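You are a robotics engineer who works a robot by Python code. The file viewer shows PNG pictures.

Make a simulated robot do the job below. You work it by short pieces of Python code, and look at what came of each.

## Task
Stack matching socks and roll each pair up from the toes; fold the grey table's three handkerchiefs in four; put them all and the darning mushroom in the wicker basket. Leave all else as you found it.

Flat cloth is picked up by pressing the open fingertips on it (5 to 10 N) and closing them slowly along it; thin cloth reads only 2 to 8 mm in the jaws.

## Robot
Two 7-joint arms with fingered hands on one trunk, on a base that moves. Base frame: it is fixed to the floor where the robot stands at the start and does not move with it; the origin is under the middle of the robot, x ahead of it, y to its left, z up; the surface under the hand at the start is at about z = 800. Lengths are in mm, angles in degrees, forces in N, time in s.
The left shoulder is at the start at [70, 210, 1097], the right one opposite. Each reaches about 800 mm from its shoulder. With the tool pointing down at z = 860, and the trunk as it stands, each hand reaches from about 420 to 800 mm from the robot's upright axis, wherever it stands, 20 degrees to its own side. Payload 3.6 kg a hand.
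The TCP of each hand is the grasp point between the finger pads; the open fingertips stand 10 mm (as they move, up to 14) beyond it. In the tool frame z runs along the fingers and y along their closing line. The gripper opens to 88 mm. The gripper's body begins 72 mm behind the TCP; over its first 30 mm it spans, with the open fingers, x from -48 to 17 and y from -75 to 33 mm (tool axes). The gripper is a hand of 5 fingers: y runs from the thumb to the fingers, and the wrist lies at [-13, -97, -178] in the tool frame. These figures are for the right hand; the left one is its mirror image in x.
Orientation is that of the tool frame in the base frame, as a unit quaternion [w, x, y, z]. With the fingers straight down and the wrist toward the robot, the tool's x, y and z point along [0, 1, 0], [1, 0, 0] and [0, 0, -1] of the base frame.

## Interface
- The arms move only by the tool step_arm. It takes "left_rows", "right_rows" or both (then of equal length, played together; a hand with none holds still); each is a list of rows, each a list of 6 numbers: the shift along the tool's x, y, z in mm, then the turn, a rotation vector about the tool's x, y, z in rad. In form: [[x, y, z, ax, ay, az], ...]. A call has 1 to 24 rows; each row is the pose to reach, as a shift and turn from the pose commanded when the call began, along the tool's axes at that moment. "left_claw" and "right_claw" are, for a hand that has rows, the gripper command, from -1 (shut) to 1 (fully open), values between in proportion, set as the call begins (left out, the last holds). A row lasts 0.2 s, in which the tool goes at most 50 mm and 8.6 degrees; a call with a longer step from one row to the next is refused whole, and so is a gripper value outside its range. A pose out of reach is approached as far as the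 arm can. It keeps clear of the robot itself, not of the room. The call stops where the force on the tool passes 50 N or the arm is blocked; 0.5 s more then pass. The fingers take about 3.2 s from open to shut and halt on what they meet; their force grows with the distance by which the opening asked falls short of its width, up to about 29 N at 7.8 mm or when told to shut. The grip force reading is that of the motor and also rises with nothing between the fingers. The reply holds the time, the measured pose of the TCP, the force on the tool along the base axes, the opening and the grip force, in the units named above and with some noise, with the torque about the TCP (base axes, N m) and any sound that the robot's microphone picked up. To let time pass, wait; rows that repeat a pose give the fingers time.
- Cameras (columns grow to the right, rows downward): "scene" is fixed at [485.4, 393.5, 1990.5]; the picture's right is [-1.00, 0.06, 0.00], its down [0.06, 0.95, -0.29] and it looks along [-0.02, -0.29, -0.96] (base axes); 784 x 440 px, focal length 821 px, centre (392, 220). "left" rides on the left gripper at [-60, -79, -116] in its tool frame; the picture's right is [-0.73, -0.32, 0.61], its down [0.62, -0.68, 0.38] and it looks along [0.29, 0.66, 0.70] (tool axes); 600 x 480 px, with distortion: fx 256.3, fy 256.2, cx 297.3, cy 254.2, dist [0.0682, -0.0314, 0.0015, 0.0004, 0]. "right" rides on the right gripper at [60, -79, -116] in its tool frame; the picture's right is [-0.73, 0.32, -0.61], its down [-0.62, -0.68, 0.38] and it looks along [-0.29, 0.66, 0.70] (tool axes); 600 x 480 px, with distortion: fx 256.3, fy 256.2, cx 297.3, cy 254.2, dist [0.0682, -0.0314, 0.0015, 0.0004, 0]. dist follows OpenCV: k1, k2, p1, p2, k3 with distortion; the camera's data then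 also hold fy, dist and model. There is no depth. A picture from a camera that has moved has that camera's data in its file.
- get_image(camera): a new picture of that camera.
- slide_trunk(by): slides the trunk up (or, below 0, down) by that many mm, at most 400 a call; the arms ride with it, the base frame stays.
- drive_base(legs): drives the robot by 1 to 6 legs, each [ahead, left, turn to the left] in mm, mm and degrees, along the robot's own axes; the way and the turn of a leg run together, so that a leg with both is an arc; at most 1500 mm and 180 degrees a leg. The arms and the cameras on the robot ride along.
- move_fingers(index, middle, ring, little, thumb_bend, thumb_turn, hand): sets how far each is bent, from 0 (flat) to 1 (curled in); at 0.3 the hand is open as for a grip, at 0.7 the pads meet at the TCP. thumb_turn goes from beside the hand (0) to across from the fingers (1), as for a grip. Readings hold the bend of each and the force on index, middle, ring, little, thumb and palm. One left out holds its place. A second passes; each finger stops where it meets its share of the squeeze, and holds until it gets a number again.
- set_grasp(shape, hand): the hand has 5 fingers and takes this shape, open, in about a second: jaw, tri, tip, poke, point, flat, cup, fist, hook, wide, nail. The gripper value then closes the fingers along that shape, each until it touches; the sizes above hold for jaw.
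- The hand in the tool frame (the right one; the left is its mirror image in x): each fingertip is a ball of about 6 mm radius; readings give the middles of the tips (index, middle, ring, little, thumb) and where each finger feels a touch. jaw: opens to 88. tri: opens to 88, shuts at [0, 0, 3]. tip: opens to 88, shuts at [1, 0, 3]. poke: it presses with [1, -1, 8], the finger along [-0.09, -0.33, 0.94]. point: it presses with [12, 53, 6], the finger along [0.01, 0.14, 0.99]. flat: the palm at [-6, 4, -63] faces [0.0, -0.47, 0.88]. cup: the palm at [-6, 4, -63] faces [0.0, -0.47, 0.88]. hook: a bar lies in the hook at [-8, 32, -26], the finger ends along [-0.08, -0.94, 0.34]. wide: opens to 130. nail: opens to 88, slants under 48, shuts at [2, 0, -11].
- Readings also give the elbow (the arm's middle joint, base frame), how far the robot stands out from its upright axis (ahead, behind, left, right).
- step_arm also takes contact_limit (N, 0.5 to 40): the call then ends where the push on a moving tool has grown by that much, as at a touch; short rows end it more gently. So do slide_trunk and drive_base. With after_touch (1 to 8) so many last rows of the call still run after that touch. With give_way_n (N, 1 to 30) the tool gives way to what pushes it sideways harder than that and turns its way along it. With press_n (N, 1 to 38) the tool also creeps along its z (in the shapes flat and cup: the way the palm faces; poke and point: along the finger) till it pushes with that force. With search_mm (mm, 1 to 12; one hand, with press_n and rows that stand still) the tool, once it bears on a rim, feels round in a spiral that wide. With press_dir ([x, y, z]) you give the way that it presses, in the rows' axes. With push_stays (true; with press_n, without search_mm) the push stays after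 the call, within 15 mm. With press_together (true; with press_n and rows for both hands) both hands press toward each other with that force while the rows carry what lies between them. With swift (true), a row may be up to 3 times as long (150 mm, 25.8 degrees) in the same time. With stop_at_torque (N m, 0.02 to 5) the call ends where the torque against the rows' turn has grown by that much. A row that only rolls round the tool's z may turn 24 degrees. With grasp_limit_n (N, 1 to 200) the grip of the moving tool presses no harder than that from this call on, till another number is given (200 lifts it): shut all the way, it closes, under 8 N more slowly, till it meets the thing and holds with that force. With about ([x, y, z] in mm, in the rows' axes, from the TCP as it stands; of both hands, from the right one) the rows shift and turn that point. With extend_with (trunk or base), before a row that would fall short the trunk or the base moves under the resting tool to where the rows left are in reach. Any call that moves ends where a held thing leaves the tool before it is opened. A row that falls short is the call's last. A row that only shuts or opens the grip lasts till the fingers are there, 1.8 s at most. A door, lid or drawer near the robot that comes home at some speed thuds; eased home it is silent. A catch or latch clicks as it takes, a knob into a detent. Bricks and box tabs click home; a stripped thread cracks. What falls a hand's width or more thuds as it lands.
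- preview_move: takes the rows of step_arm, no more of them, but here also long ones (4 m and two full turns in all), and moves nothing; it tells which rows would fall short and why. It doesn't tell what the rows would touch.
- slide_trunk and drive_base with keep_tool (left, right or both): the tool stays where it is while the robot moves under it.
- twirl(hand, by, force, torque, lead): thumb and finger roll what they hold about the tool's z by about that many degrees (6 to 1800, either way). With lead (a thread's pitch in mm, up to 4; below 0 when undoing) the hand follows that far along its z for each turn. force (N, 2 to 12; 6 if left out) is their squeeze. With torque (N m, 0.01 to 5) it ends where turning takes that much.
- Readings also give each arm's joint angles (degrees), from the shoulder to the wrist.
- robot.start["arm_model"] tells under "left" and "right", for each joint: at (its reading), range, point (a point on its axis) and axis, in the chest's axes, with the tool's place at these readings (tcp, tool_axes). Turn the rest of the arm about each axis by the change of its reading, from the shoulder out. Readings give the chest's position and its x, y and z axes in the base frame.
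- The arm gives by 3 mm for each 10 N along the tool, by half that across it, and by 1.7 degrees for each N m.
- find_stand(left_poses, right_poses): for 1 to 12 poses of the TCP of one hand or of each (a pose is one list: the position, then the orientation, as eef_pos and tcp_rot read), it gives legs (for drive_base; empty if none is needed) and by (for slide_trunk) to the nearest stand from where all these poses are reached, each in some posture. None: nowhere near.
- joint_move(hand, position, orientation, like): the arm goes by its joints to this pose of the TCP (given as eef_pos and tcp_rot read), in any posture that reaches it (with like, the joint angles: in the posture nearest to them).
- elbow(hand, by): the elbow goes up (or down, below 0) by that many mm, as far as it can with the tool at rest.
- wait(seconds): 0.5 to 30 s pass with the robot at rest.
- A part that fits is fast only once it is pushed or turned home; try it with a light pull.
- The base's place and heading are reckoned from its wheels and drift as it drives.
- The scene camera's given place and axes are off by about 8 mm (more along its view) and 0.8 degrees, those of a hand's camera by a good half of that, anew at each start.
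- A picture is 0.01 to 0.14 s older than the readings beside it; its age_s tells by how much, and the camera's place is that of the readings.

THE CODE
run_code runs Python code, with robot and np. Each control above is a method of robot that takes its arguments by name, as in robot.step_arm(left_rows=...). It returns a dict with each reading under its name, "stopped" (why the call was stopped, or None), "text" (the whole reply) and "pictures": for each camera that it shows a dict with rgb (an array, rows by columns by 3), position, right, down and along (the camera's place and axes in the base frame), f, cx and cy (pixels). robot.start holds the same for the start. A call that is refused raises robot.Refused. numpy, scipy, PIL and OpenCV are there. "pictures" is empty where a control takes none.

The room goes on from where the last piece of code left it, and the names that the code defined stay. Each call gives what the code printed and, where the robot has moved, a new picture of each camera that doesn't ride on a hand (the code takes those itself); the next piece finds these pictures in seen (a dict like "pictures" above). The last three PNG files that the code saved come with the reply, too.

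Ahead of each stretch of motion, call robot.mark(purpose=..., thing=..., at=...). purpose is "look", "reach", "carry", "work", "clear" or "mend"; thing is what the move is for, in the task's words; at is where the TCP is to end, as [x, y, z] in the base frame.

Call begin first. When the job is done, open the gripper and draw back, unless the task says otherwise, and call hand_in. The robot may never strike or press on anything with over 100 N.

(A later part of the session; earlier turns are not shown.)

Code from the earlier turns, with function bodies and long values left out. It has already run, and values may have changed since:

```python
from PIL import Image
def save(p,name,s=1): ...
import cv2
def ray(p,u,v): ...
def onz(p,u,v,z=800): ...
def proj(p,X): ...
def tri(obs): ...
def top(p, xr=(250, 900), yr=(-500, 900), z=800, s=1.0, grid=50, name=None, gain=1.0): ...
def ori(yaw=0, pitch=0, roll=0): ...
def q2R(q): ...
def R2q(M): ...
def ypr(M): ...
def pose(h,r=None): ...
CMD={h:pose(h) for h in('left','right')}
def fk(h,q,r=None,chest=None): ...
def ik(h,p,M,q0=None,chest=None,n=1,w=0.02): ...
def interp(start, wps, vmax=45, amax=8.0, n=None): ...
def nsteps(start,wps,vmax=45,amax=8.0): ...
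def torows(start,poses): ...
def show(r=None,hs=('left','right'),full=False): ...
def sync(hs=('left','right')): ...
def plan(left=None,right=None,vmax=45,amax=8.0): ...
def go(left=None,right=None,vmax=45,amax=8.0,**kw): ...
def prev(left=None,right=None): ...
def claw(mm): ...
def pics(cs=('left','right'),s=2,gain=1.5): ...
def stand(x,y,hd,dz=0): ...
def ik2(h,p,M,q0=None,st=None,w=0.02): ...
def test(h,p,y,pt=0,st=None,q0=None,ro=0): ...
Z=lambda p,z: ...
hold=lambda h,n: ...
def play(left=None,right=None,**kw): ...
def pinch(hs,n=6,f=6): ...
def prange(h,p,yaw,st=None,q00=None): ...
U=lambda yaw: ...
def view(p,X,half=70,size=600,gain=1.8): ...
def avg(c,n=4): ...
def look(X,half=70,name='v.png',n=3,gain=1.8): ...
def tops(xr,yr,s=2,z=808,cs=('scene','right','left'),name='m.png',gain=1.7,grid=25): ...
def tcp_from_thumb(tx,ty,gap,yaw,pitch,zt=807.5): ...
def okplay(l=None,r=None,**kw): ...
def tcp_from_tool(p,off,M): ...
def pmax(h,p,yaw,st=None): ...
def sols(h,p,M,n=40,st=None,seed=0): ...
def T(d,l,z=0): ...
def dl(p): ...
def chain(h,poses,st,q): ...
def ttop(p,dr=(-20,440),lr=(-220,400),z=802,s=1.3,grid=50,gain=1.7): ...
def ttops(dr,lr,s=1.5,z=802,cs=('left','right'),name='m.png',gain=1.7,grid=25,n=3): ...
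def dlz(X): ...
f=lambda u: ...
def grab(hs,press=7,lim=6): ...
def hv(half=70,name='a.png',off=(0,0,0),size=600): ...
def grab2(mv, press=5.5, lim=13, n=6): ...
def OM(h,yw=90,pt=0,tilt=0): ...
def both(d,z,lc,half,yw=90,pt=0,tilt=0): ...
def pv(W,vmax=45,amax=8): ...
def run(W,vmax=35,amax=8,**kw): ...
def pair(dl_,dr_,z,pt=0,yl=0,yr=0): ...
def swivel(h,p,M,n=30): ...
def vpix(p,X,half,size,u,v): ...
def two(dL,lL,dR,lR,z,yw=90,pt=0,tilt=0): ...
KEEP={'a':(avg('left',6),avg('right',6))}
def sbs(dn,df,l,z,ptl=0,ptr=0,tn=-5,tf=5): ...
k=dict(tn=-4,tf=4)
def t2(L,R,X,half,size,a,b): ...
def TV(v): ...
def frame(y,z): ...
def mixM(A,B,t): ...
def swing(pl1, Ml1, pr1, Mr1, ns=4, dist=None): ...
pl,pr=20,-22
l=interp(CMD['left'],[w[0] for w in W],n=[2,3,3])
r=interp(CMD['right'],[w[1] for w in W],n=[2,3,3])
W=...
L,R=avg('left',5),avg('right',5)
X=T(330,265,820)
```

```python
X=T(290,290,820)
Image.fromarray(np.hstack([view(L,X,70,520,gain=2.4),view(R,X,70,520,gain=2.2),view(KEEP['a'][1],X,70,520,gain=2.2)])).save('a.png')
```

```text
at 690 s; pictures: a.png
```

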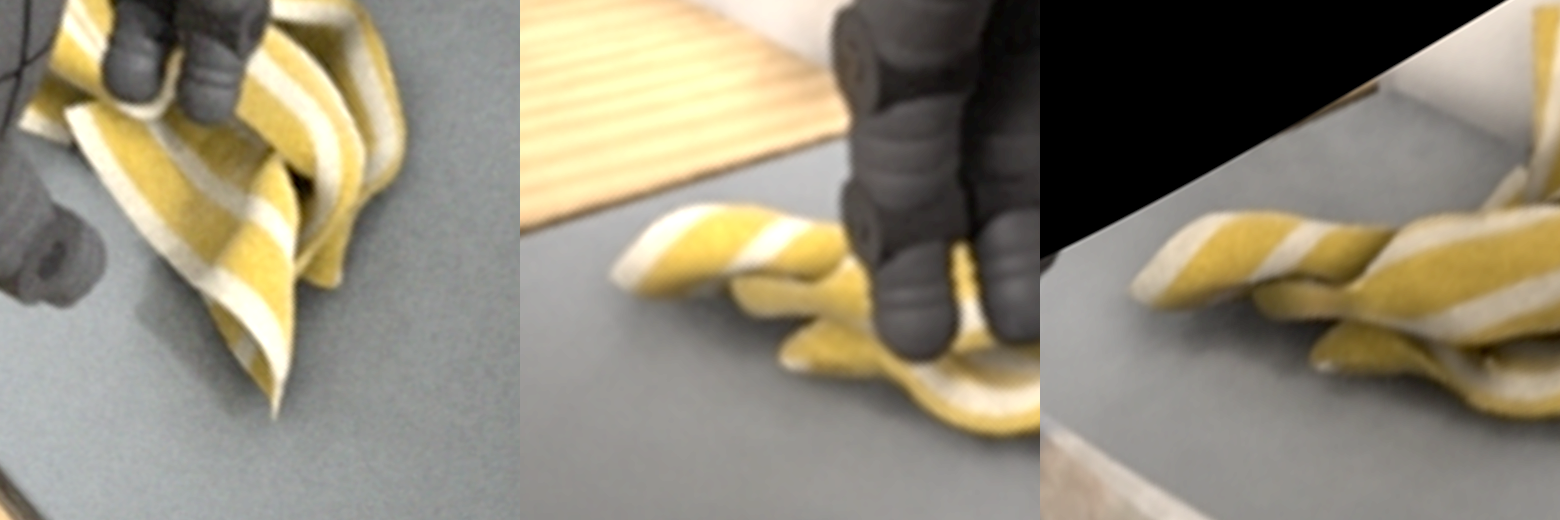

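```python
def vloc(p,X,half,size,Y):
    o=np.array(p['position']); a=np.array(X,float)-o; d=np.linalg.norm(a); a/=d
    r=np.cross(a,[0,0,1.]); r/=np.linalg.norm(r); dn=np.cross(a,r)
    v=np.array(Y)-o; v=v*d/(v@a)
    return ((v@r)/half+1)/2*(size-1),((v@dn)/half+1)/2*(size-1)
uvC=vpix(L,X,70,520,68,110); uvC2=vpix(L,X,70,520,22,130)
print('tip',*t2(L,R,X,70,520,(275,418),(90,275)))
pts=[onz(L,*uvC,z) for z in(805,815,825,835,845)]; pts2=[onz(L,*uvC2,z) for z in(805,815,825)]
for q in pts+pts2: print(dlz(q))
ims=[]
X2=T(330,290,820)
for p in(KEEP['a'][1],KEEP['b'][0],KEEP['b'][1],KEEP['a'][0]):
    im=np.ascontiguousarray(view(p,X2,65,400,gain=2.4))
    for q in pts: cv2.circle(im,tuple(int(v) for v in vloc(p,X2,65,400,q)),3,(255,0,0),1)
    for q in pts2: cv2.circle(im,tuple(int(v) for v in vloc(p,X2,65,400,q)),3,(0,0,255),1)
    ims.append(im)
Image.fromarray(np.hstack(ims)).save('a.png')
```

```text
tip [254.2 318.9 813.7] [0.7, 0.7]
[389.6 282.4 805. ]
[379.5 288.1 815. ]
[369.3 293.8 825. ]
[359.1 299.5 835. ]
[348.9 305.2 845. ]
[392.2 299.  805. ]
[381.9 304.  815. ]
[371.6 308.9 825. ]
at 690 s; pictures: a.png
```

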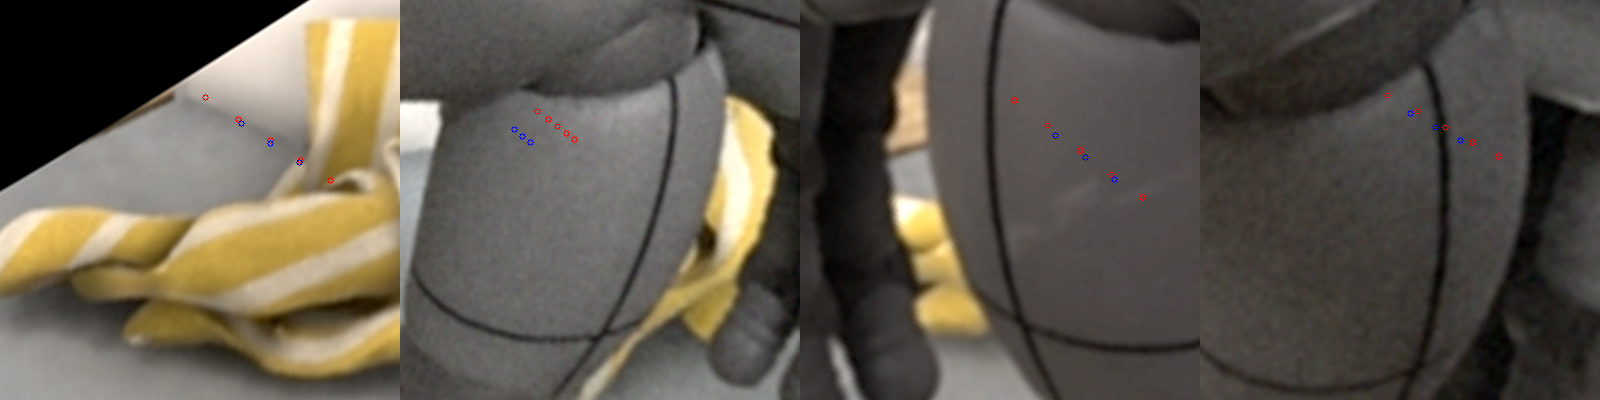

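```python
print(t2(L,R,X,70,520,(292,270),(215,268)))
g=T(269,313,813); M=OM('left',95,0,-6)
l=interp(CMD['left'],[(Z(g,855),M),(g,M)],vmax=16)
print(prev(l,None)[:90])
robot.mark(purpose="reach",thing="yellow handkerchief",at=g.round().tolist())
okplay(l,None,lc=claw(32)); show(hs=('left',))
Image.fromarray(np.hstack([view(avg('left',3),g,50,650,gain=2.2),view(avg('right',3),g,50,650,gain=2.2)])).save('a.png')
```

```text
(array([277.1, 289.4, 823.6]), [2.0, 2.0])
every row is in reach
left fingertips at the last pose, as now bent (base frame): [[551.0,
t 692.9 stopped None
  left [556.8 649.8 813.4] ypr [-86.2   0.6   6. ] F [0.4, 0.2, 0.2] gap 32.7 gf 0.0 ff [0.0, 0.1, 0.0, 0.0, 0.0, 0.0] q [66, 37, -89, 43, 126, -66, -107]
at 693 s; pictures: scene, a.png
```

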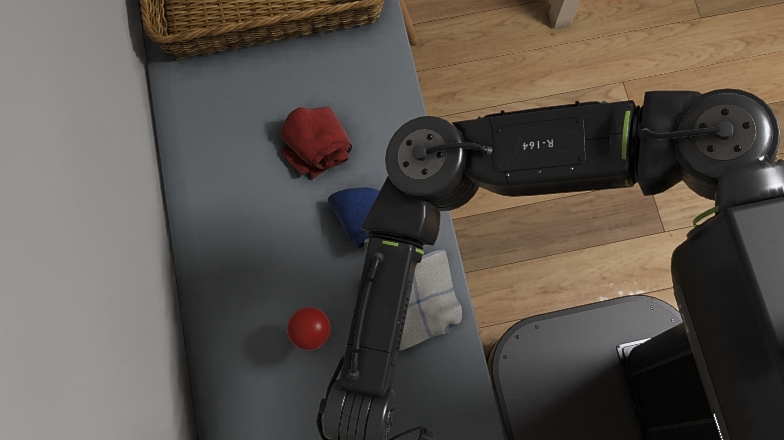

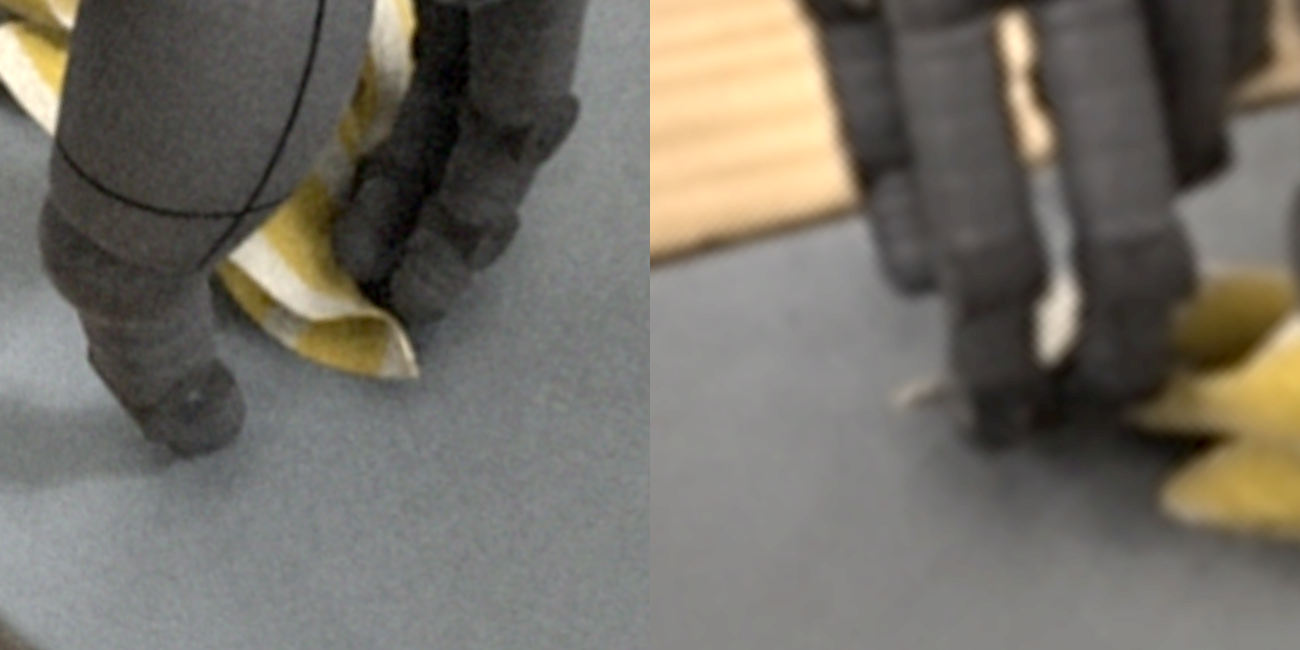

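```python
robot.mark(purpose="work",thing="yellow handkerchief",at=T(250,300,865).round().tolist())
e=(T(268,307,811.5),M)
play(interp(CMD['left'],[e],n=[4])+[e]*3,None,lc=-1,grasp_limit_n=9); show(hs=('left',),full=True)
l=interp(CMD['left'],[(T(264,306,830),M),(T(255,300,868),OM('left',88,0,-3))],vmax=13)
okplay(l,None); show(hs=('left',),full=True)
X=T(265,295,845)
Image.fromarray(np.hstack([view(avg('left',3),X,70,650,gain=2.2),view(avg('right',3),X,70,650,gain=2.2)])).save('a.png')
```

```text
t 695.0 stopped None
  left [555.4 642.7 811.5] ypr [-86.8   0.5   6.6] F [-0.7, 1.1, 0.1] gap 0.0 gf 9.1 ff [0.0, 0.1, 0.1, 0.0, 0.0, 0.0] q [66, 38, -88, 46, 126, -65, -106]
    tips [[-6.5, -0.2, 3.2], [7.1, -1.2, 4.2], [20.5, -5.8, -46.7], [29.8, -7.1, -51.8], [0.2, -5.5, 2.6]] bend [0.71, 0.71, 0.95, 0.97, 0.7, 1.0] elbow [272.0, 706.0, 1109.0]
t 696.9 stopped None
  left [543.3 633.9 868.7] ypr [-79.8   0.2   2.7] F [-0.6, 0.6, -1.0] gap 0.0 gf 3.4 ff [0.1, 0.0, 0.0, 0.0, 0.1, 0.1] q [73, 46, -92, 63, 125, -62, -88]
    tips [[-6.5, -0.2, 3.2], [8.2, 1.8, 3.3], [20.9, -5.3, -47.9], [31.2, -7.4, -52.9], [0.6, -5.1, 2.5]] bend [0.7, 0.71, 0.96, 0.97, 0.7, 1.0] elbow [250.0, 741.0, 1144.0]
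at 698 s; pictures: scene, a.png
```

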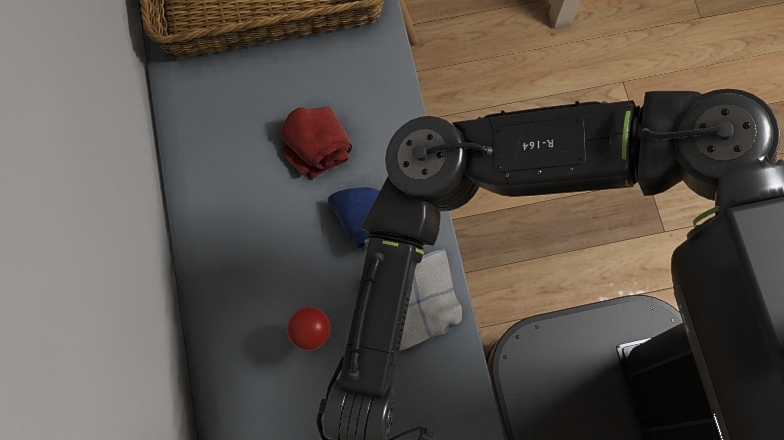

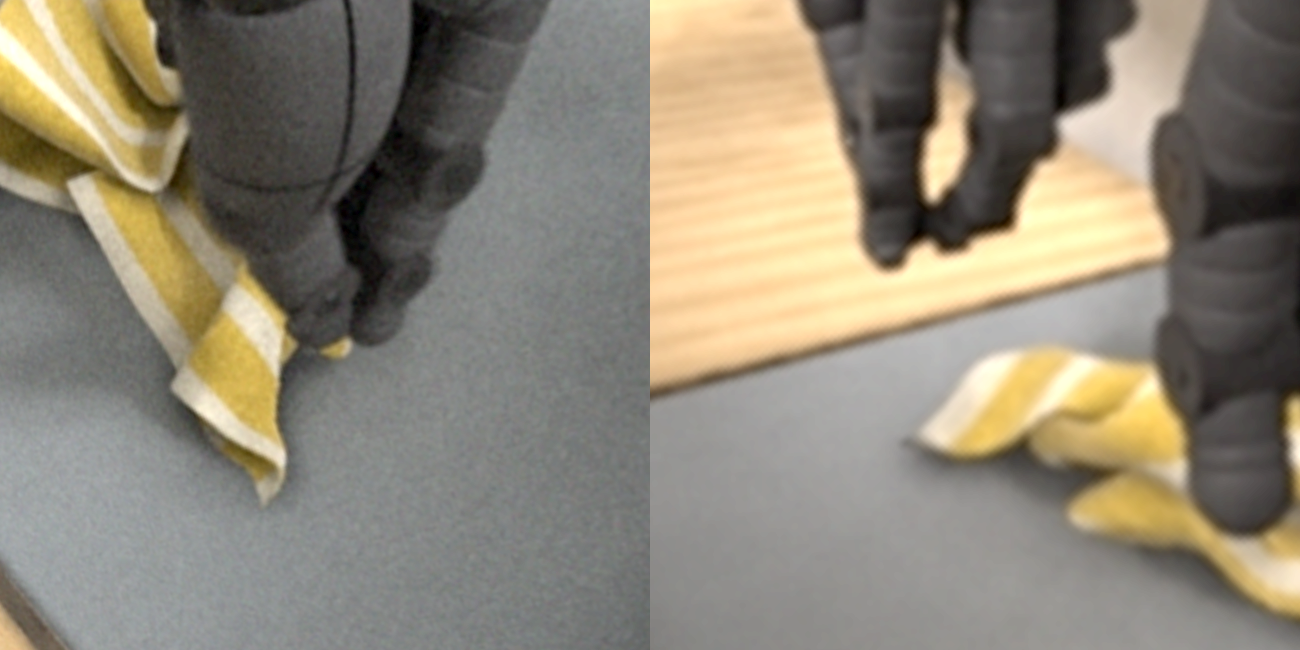

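```python
show(full=True)
pics(s=1.6)
look(T(268,307,812),half=70,name='v.png')
```

```text
t 696.9 stopped None
  left [543.3 633.9 868.7] ypr [-79.8   0.2   2.7] F [-0.6, 0.6, -1.0] gap 0.0 gf 3.4 ff [0.1, 0.0, 0.0, 0.0, 0.1, 0.1] q [73, 46, -92, 63, 125, -62, -88]
    tips [[-6.5, -0.2, 3.2], [8.2, 1.8, 3.3], [20.9, -5.3, -47.9], [31.2, -7.4, -52.9], [0.6, -5.1, 2.5]] bend [0.7, 0.71, 0.96, 0.97, 0.7, 1.0] elbow [250.0, 741.0, 1144.0]
  right [528.3 460.3 899.6] ypr [ 78.4 -14.9   0.2] F [-0.3, -0.1, -0.3] gap 28.5 gf 0.0 ff [0.0, 0.0, 0.0, 0.0, 0.0, 0.0] q [68, 21, -89, 86, 76, -30, -8]
    tips [[8.2, 19.2, 3.0], [-7.0, 20.2, 2.8], [-20.7, -6.0, -46.7], [-29.8, -6.7, -52.3], [-0.3, -18.7, 1.9]] bend [0.58, 0.58, 0.95, 0.96, 0.57, 1.0] elbow [408.0, 51.0, 1101.0]
at 704 s; pictures: left.png, right.png, v.png
```

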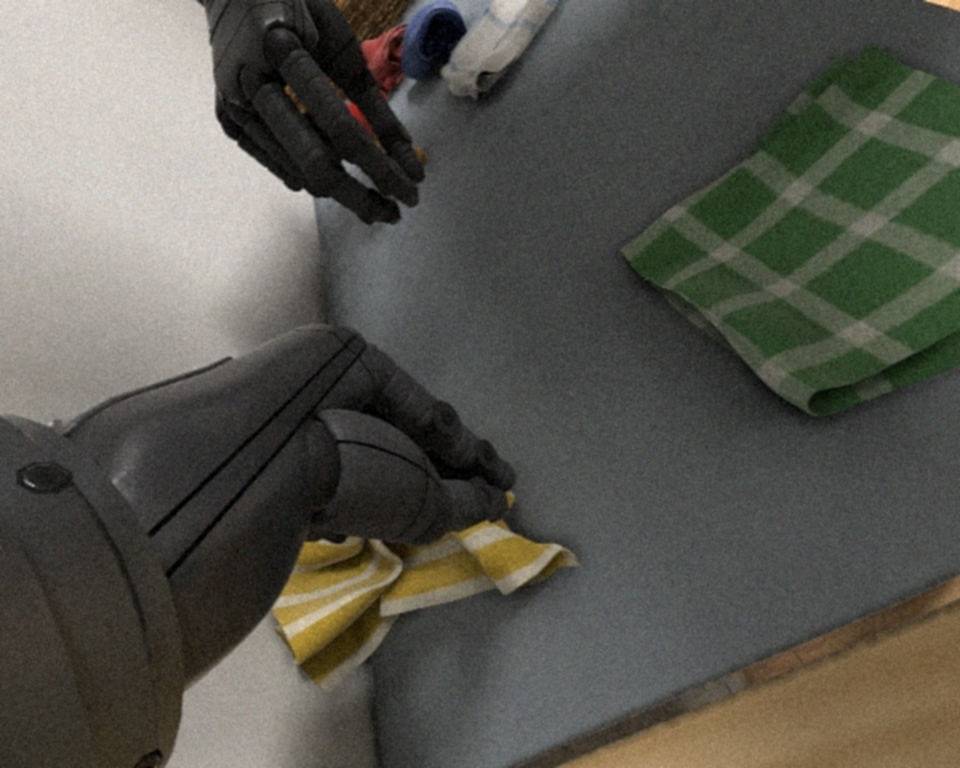

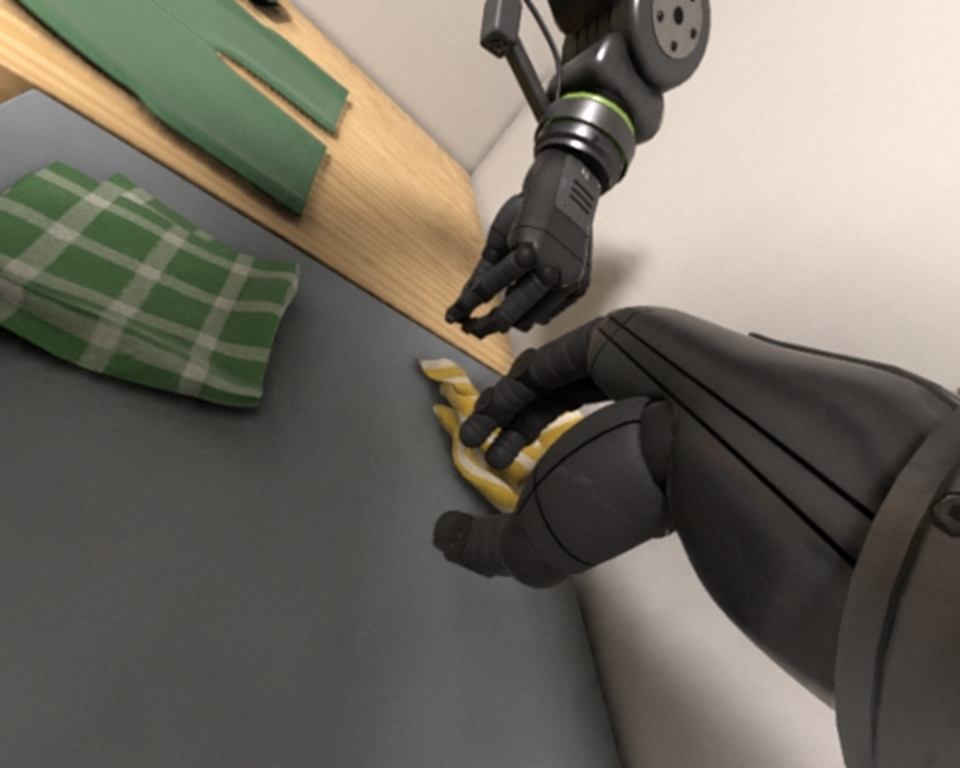

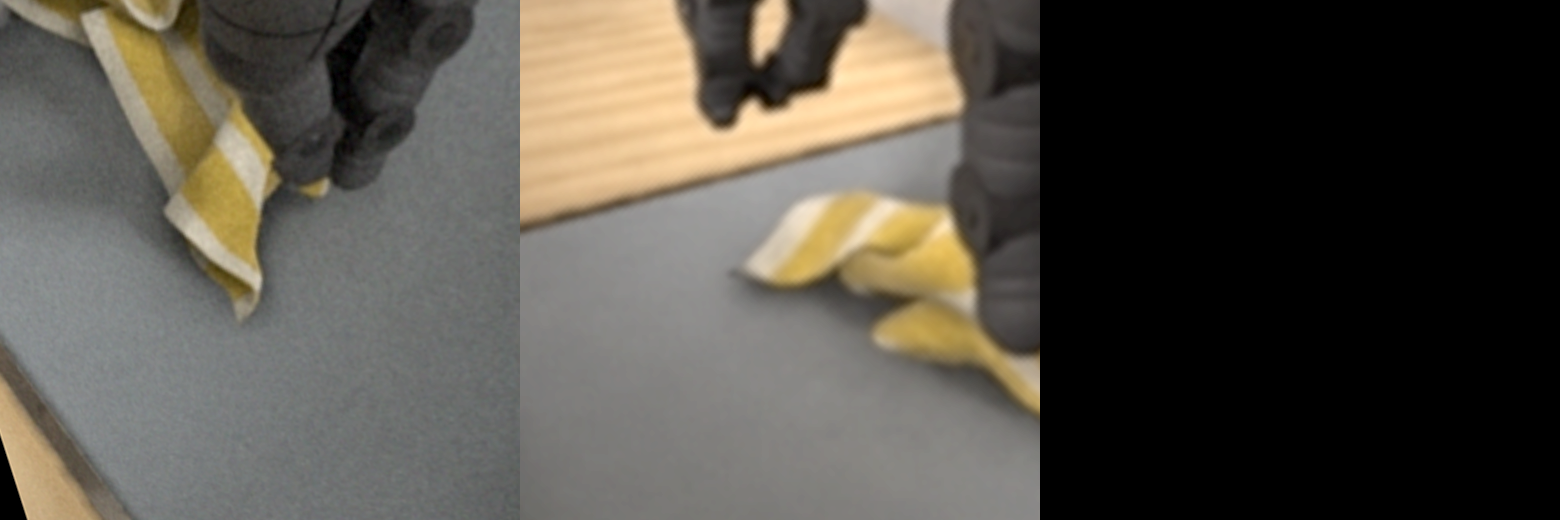

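```python
X=T(268,307,812); L=avg('left',5); R=avg('right',5)
Image.fromarray(np.hstack([view(L,X,55,780,1.9),view(R,X,55,780,1.3)])).save('v.png')
for a,b in [((243,320),(210,272)),((165,210),(285,198)),((262,285),(260,285)),((315,190),(355,338))]:
    print(t2(L,R,X,70,520,a,b))
Image.fromarray(np.hstack([ttop(L,(220,400),(200,380),812,4,10,1.9),ttop(R,(220,400),(200,380),812,4,10,1.3)])).save('m.png')
```

```text
(array([259.8, 319.7, 803.9]), [0.4, 0.4])
(array([287.3, 321. , 821.6]), [3.6, 3.6])
(array([267.1, 307.7, 802.8]), [1.5, 1.5])
(array([279.1, 274.8, 802.7]), [1.0, 1.0])
at 708 s; pictures: v.png, m.png
```

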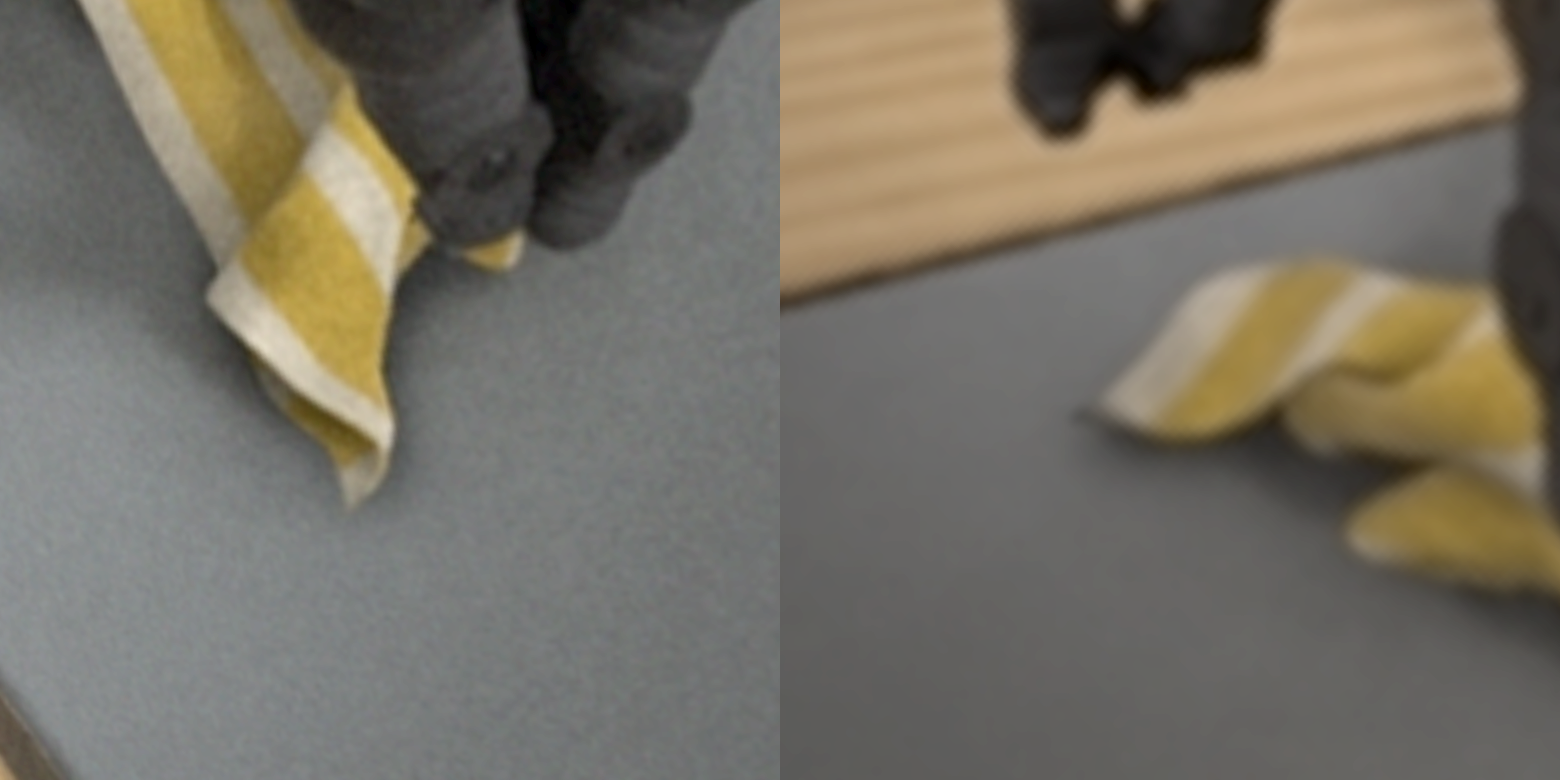

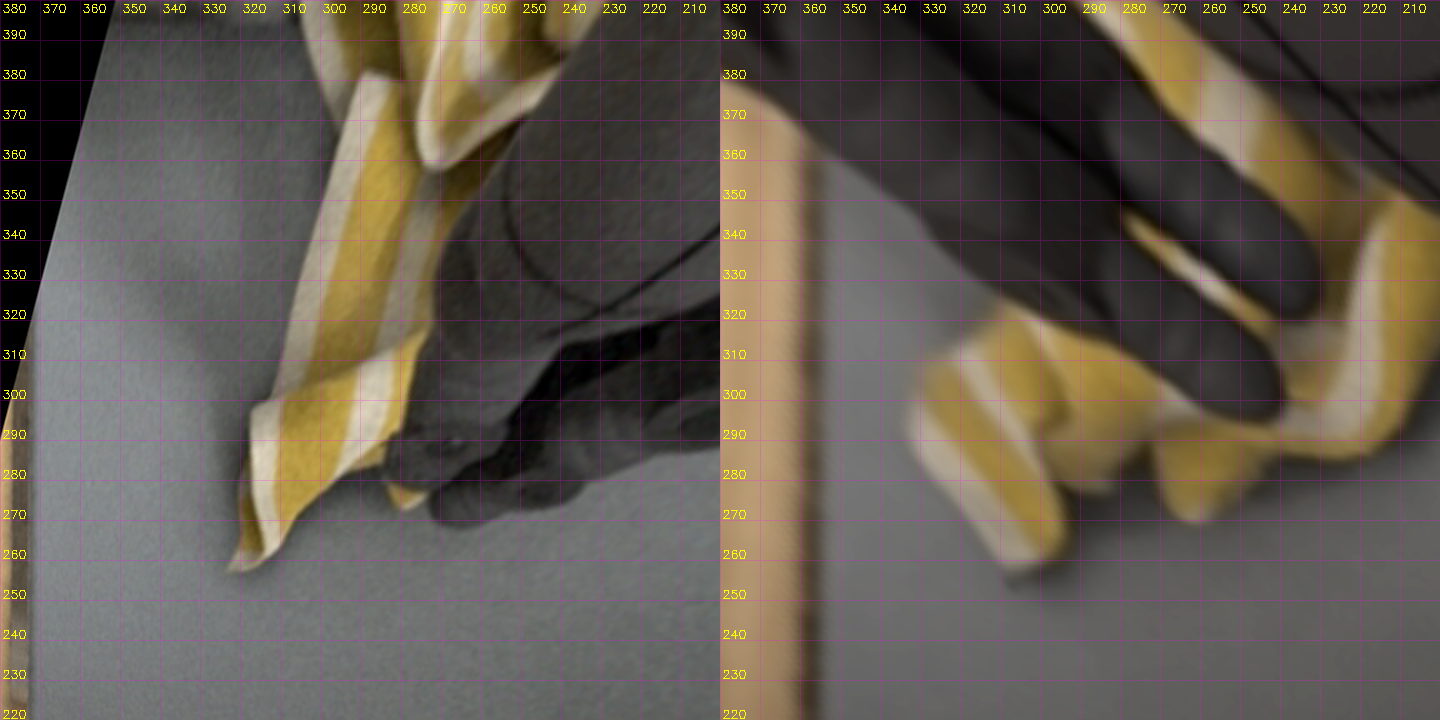

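```python
M=OM('left',88,0,-3)
robot.mark(purpose='mend',thing='yellow handkerchief',at=T(277,311,811).tolist())
l=interp(CMD['left'],[(T(272,309,850),M),(T(277,311,836),M)],n=[3,2])
okplay(l,None,lc=claw(30))
show(hs=('left',),full=True)
X=T(277,311,812); L=avg('left',4); R=avg('right',4)
Image.fromarray(np.hstack([view(L,X,55,700,1.9),view(R,X,55,700,1.3)])).save('v.png')
```

```text
t 709.8 stopped None
  left [563.8 648.  834.9] ypr [-79.3  -0.3   3. ] F [0.0, 0.4, 0.0] gap 28.9 gf 0.1 ff [0.0, 0.0, 0.0, 0.1, 0.1, 0.1] q [68, 38, -89, 46, 127, -65, -98]
    tips [[-8.0, 20.9, 4.0], [7.1, 20.5, 2.8], [21.4, -5.8, -47.0], [30.0, -6.8, -51.7], [1.1, -22.1, 3.1]] bend [0.56, 0.56, 0.95, 0.96, 0.57, 1.0] elbow [274.0, 710.0, 1120.0]
at 710 s; pictures: scene, v.png
```

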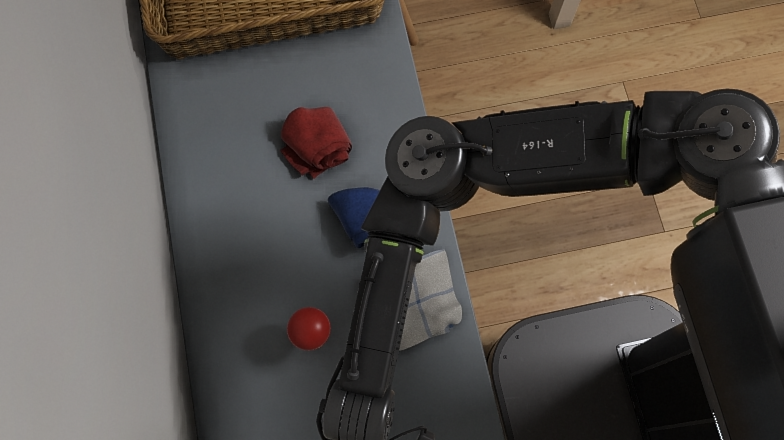

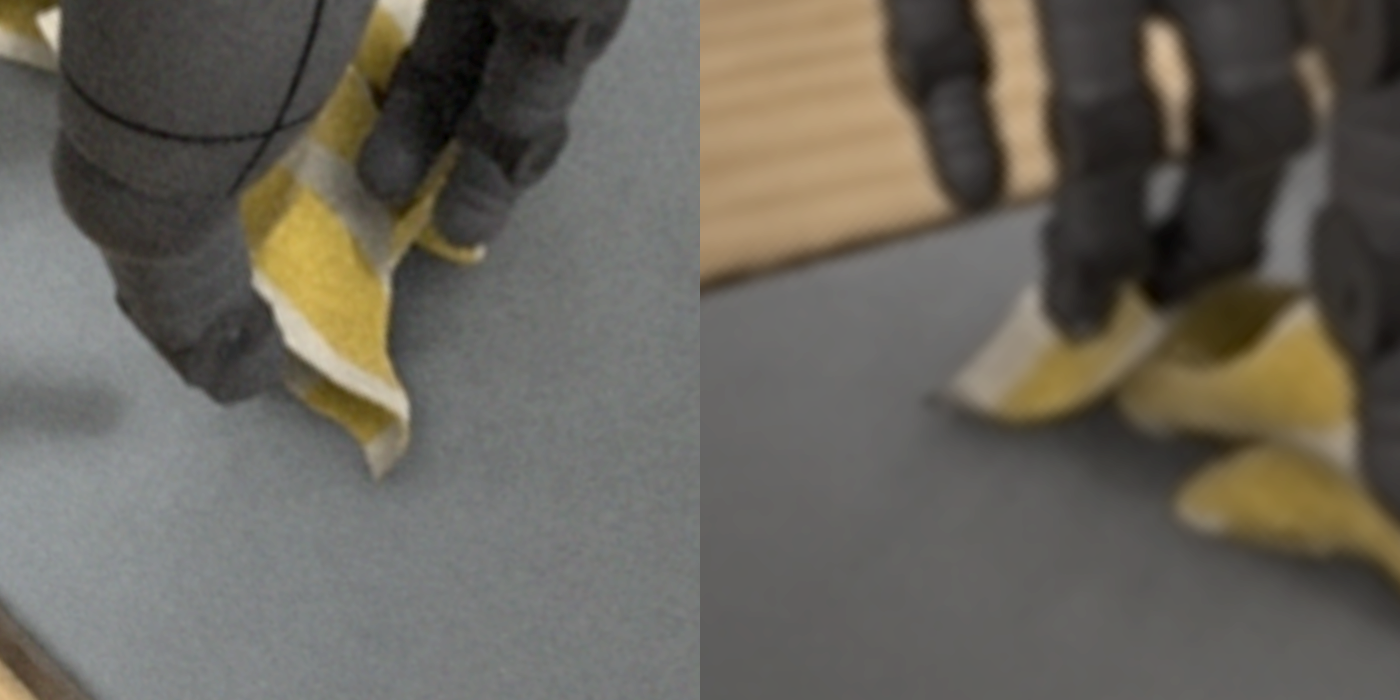

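```python
play(interp(CMD['left'],[(T(275,312,813),M)],n=[2]),None)
grab2({'left':(0,0,0)},press=5.5,lim=10.5,n=2)
show(hs=('left',),full=True)
robot.mark(purpose='work',thing='yellow handkerchief',at=T(260,305,860).tolist())
play(interp(CMD['left'],[(T(273,312,825),M),(T(260,305,860),M)],n=[1,2]),None,grasp_limit_n=9)
show(hs=('left',),full=True)
X=T(265,305,845); L=avg('left',4); R=avg('right',4)
Image.fromarray(np.hstack([view(L,X,65,700,1.9),view(R,X,65,700,1.3)])).save('v.png')
```

```text
[('left', 810.3, 2.0)]
t 715.0 stopped None
  left [561.8 648.8 810.4] ypr [-79.7  -0.4   3. ] F [0.2, 0.3, 5.8] gap 0.0 gf 10.7 ff [0.1, 0.0, 0.1, 0.1, 0.1, 0.0] q [66, 35, -88, 39, 127, -66, -102]
    tips [[-6.8, 1.0, 3.6], [7.8, 4.8, 2.6], [21.2, -4.9, -54.0], [30.1, -4.9, -58.7], [2.0, -3.6, 2.6]] bend [0.7, 0.71, 1.0, 1.0, 0.7, 1.0] elbow [280.0, 695.0, 1105.0]
t 716.2 stopped None
  left [547.2 639.5 861.1] ypr [-79.7   0.1   3.1] F [0.1, -0.3, 0.1] gap 0.0 gf 8.7 ff [0.1, 0.0, 0.1, 0.0, 0.0, 0.1] q [70, 45, -88, 60, 123, -63, -90]
    tips [[-6.8, 1.0, 3.6], [6.5, 4.1, 4.4], [20.4, -4.1, -55.0], [30.1, -4.9, -58.7], [1.4, -4.2, 3.7]] bend [0.71, 0.7, 1.0, 1.0, 0.7, 1.0] elbow [252.0, 736.0, 1134.0]
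at 716 s; pictures: scene, v.png
```

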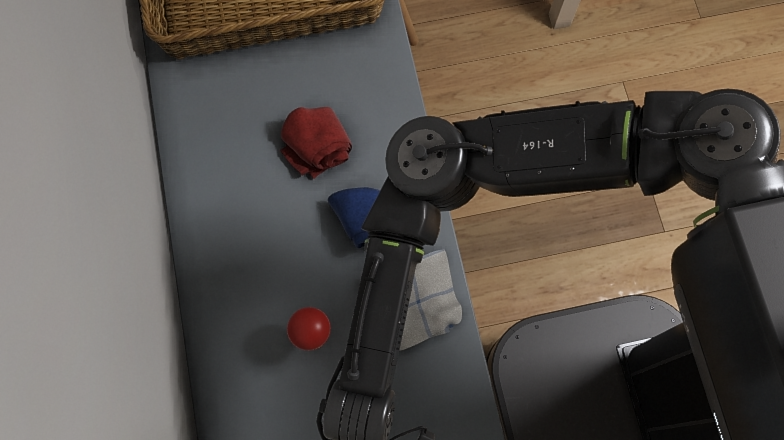

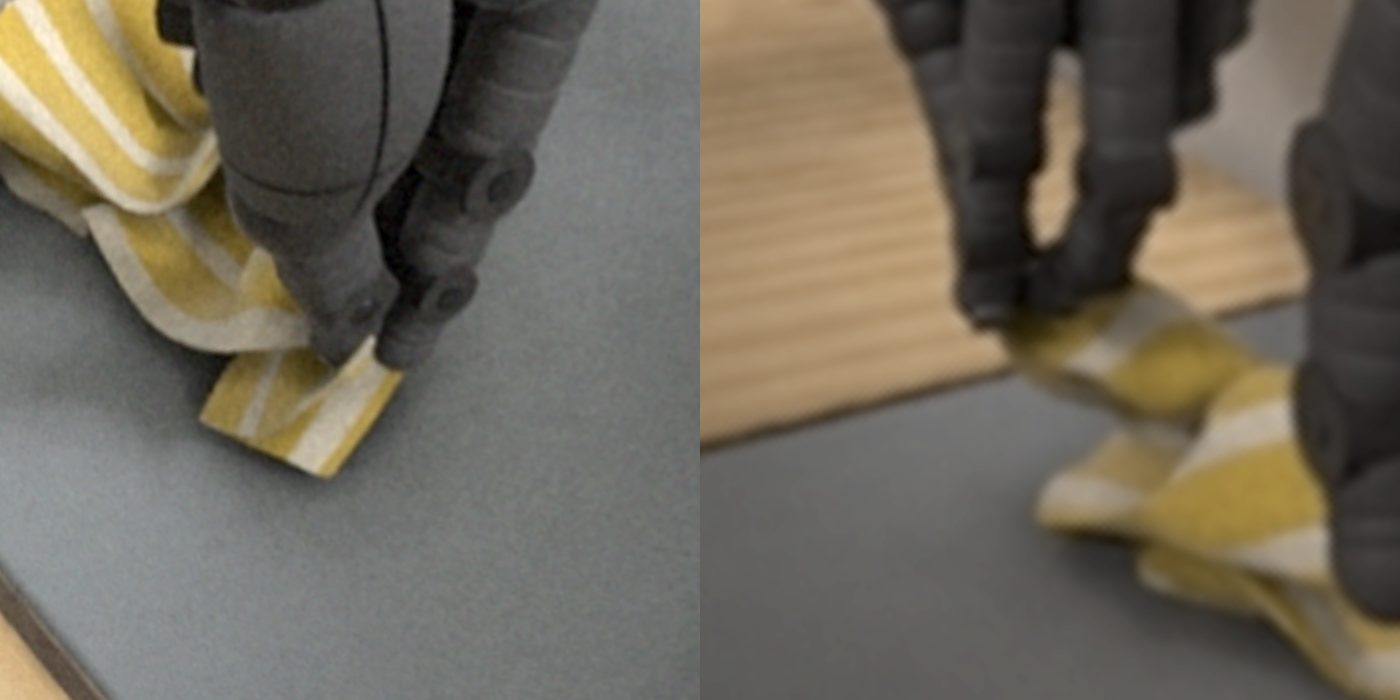

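```python
W=[((T(235,270,980),OM('left',65,0,-2)),(T(195,70,925),OM('right',80,-27))),
   ((T(205,215,1100),OM('left',30,0)),(T(175,15,935),OM('right',88,-35))),
   ((T(160,175,1160),OM('left',5,0)),(T(170,5,940),OM('right',90,-38)))]
print(pv(W))
robot.mark(purpose='work',thing='yellow handkerchief',at=T(160,175,1160).tolist())
run(W,vmax=32)
show()
pics(s=1.6)
```

```text
['every row is in reach']
t 720.1 stopped None
  left [ 468.1  495.  1159.5] ypr [ 3.3 -0.1  0.1] F [0.0, 0.1, -0.7] gap 0.0 gf 9.3 ff [0.0, 0.0, 0.0, 0.0, 0.0, 0.1] q [123, 50, -102, 125, 79, -76, 72]
  right [502.3 329.4 940.4] ypr [ 98.8 -37.6  -0.4] F [-0.3, -0.5, -1.4] gap 28.5 gf 0.0 ff [0.1, 0.1, 0.0, 0.0, 0.1, 0.1] q [45, 41, -60, 91, 130, -49, -80]
at 721 s; pictures: scene, left.png, right.png
```

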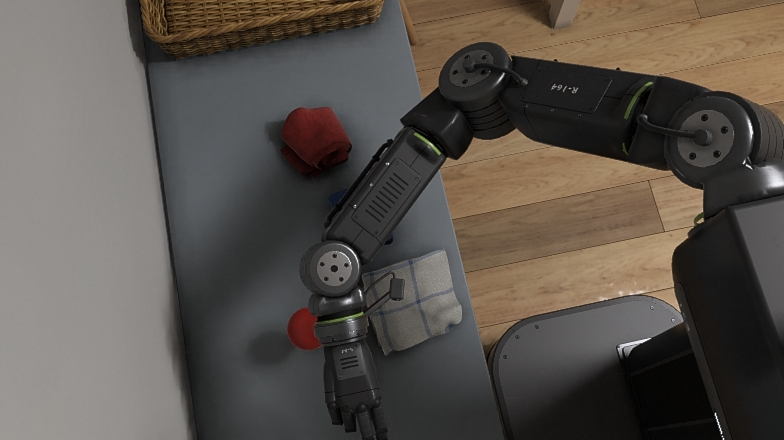

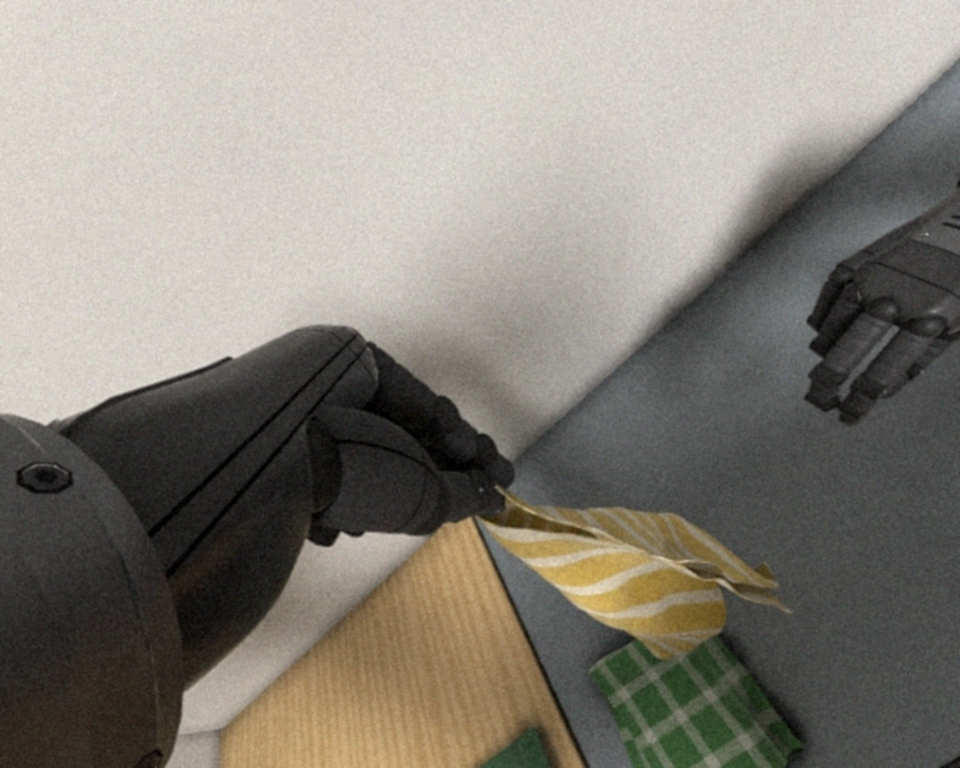

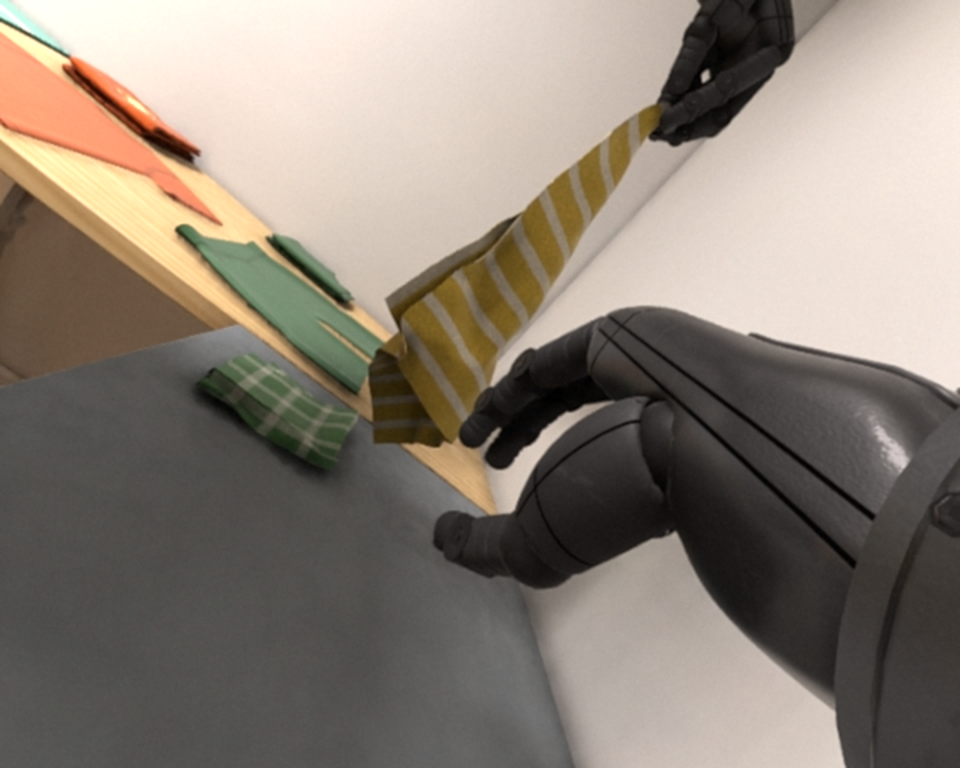

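```python
last=robot.wait(seconds=2)
X=T(160,175,970); L=avg('left',4); R=avg('right',4)
Image.fromarray(np.hstack([view(L,X,130,780,1.7),view(R,X,200,780,1.3)])).save('v.png')
pics(s=1.6)
```

```text
at 725 s; pictures: scene, v.png, left.png, right.png
```

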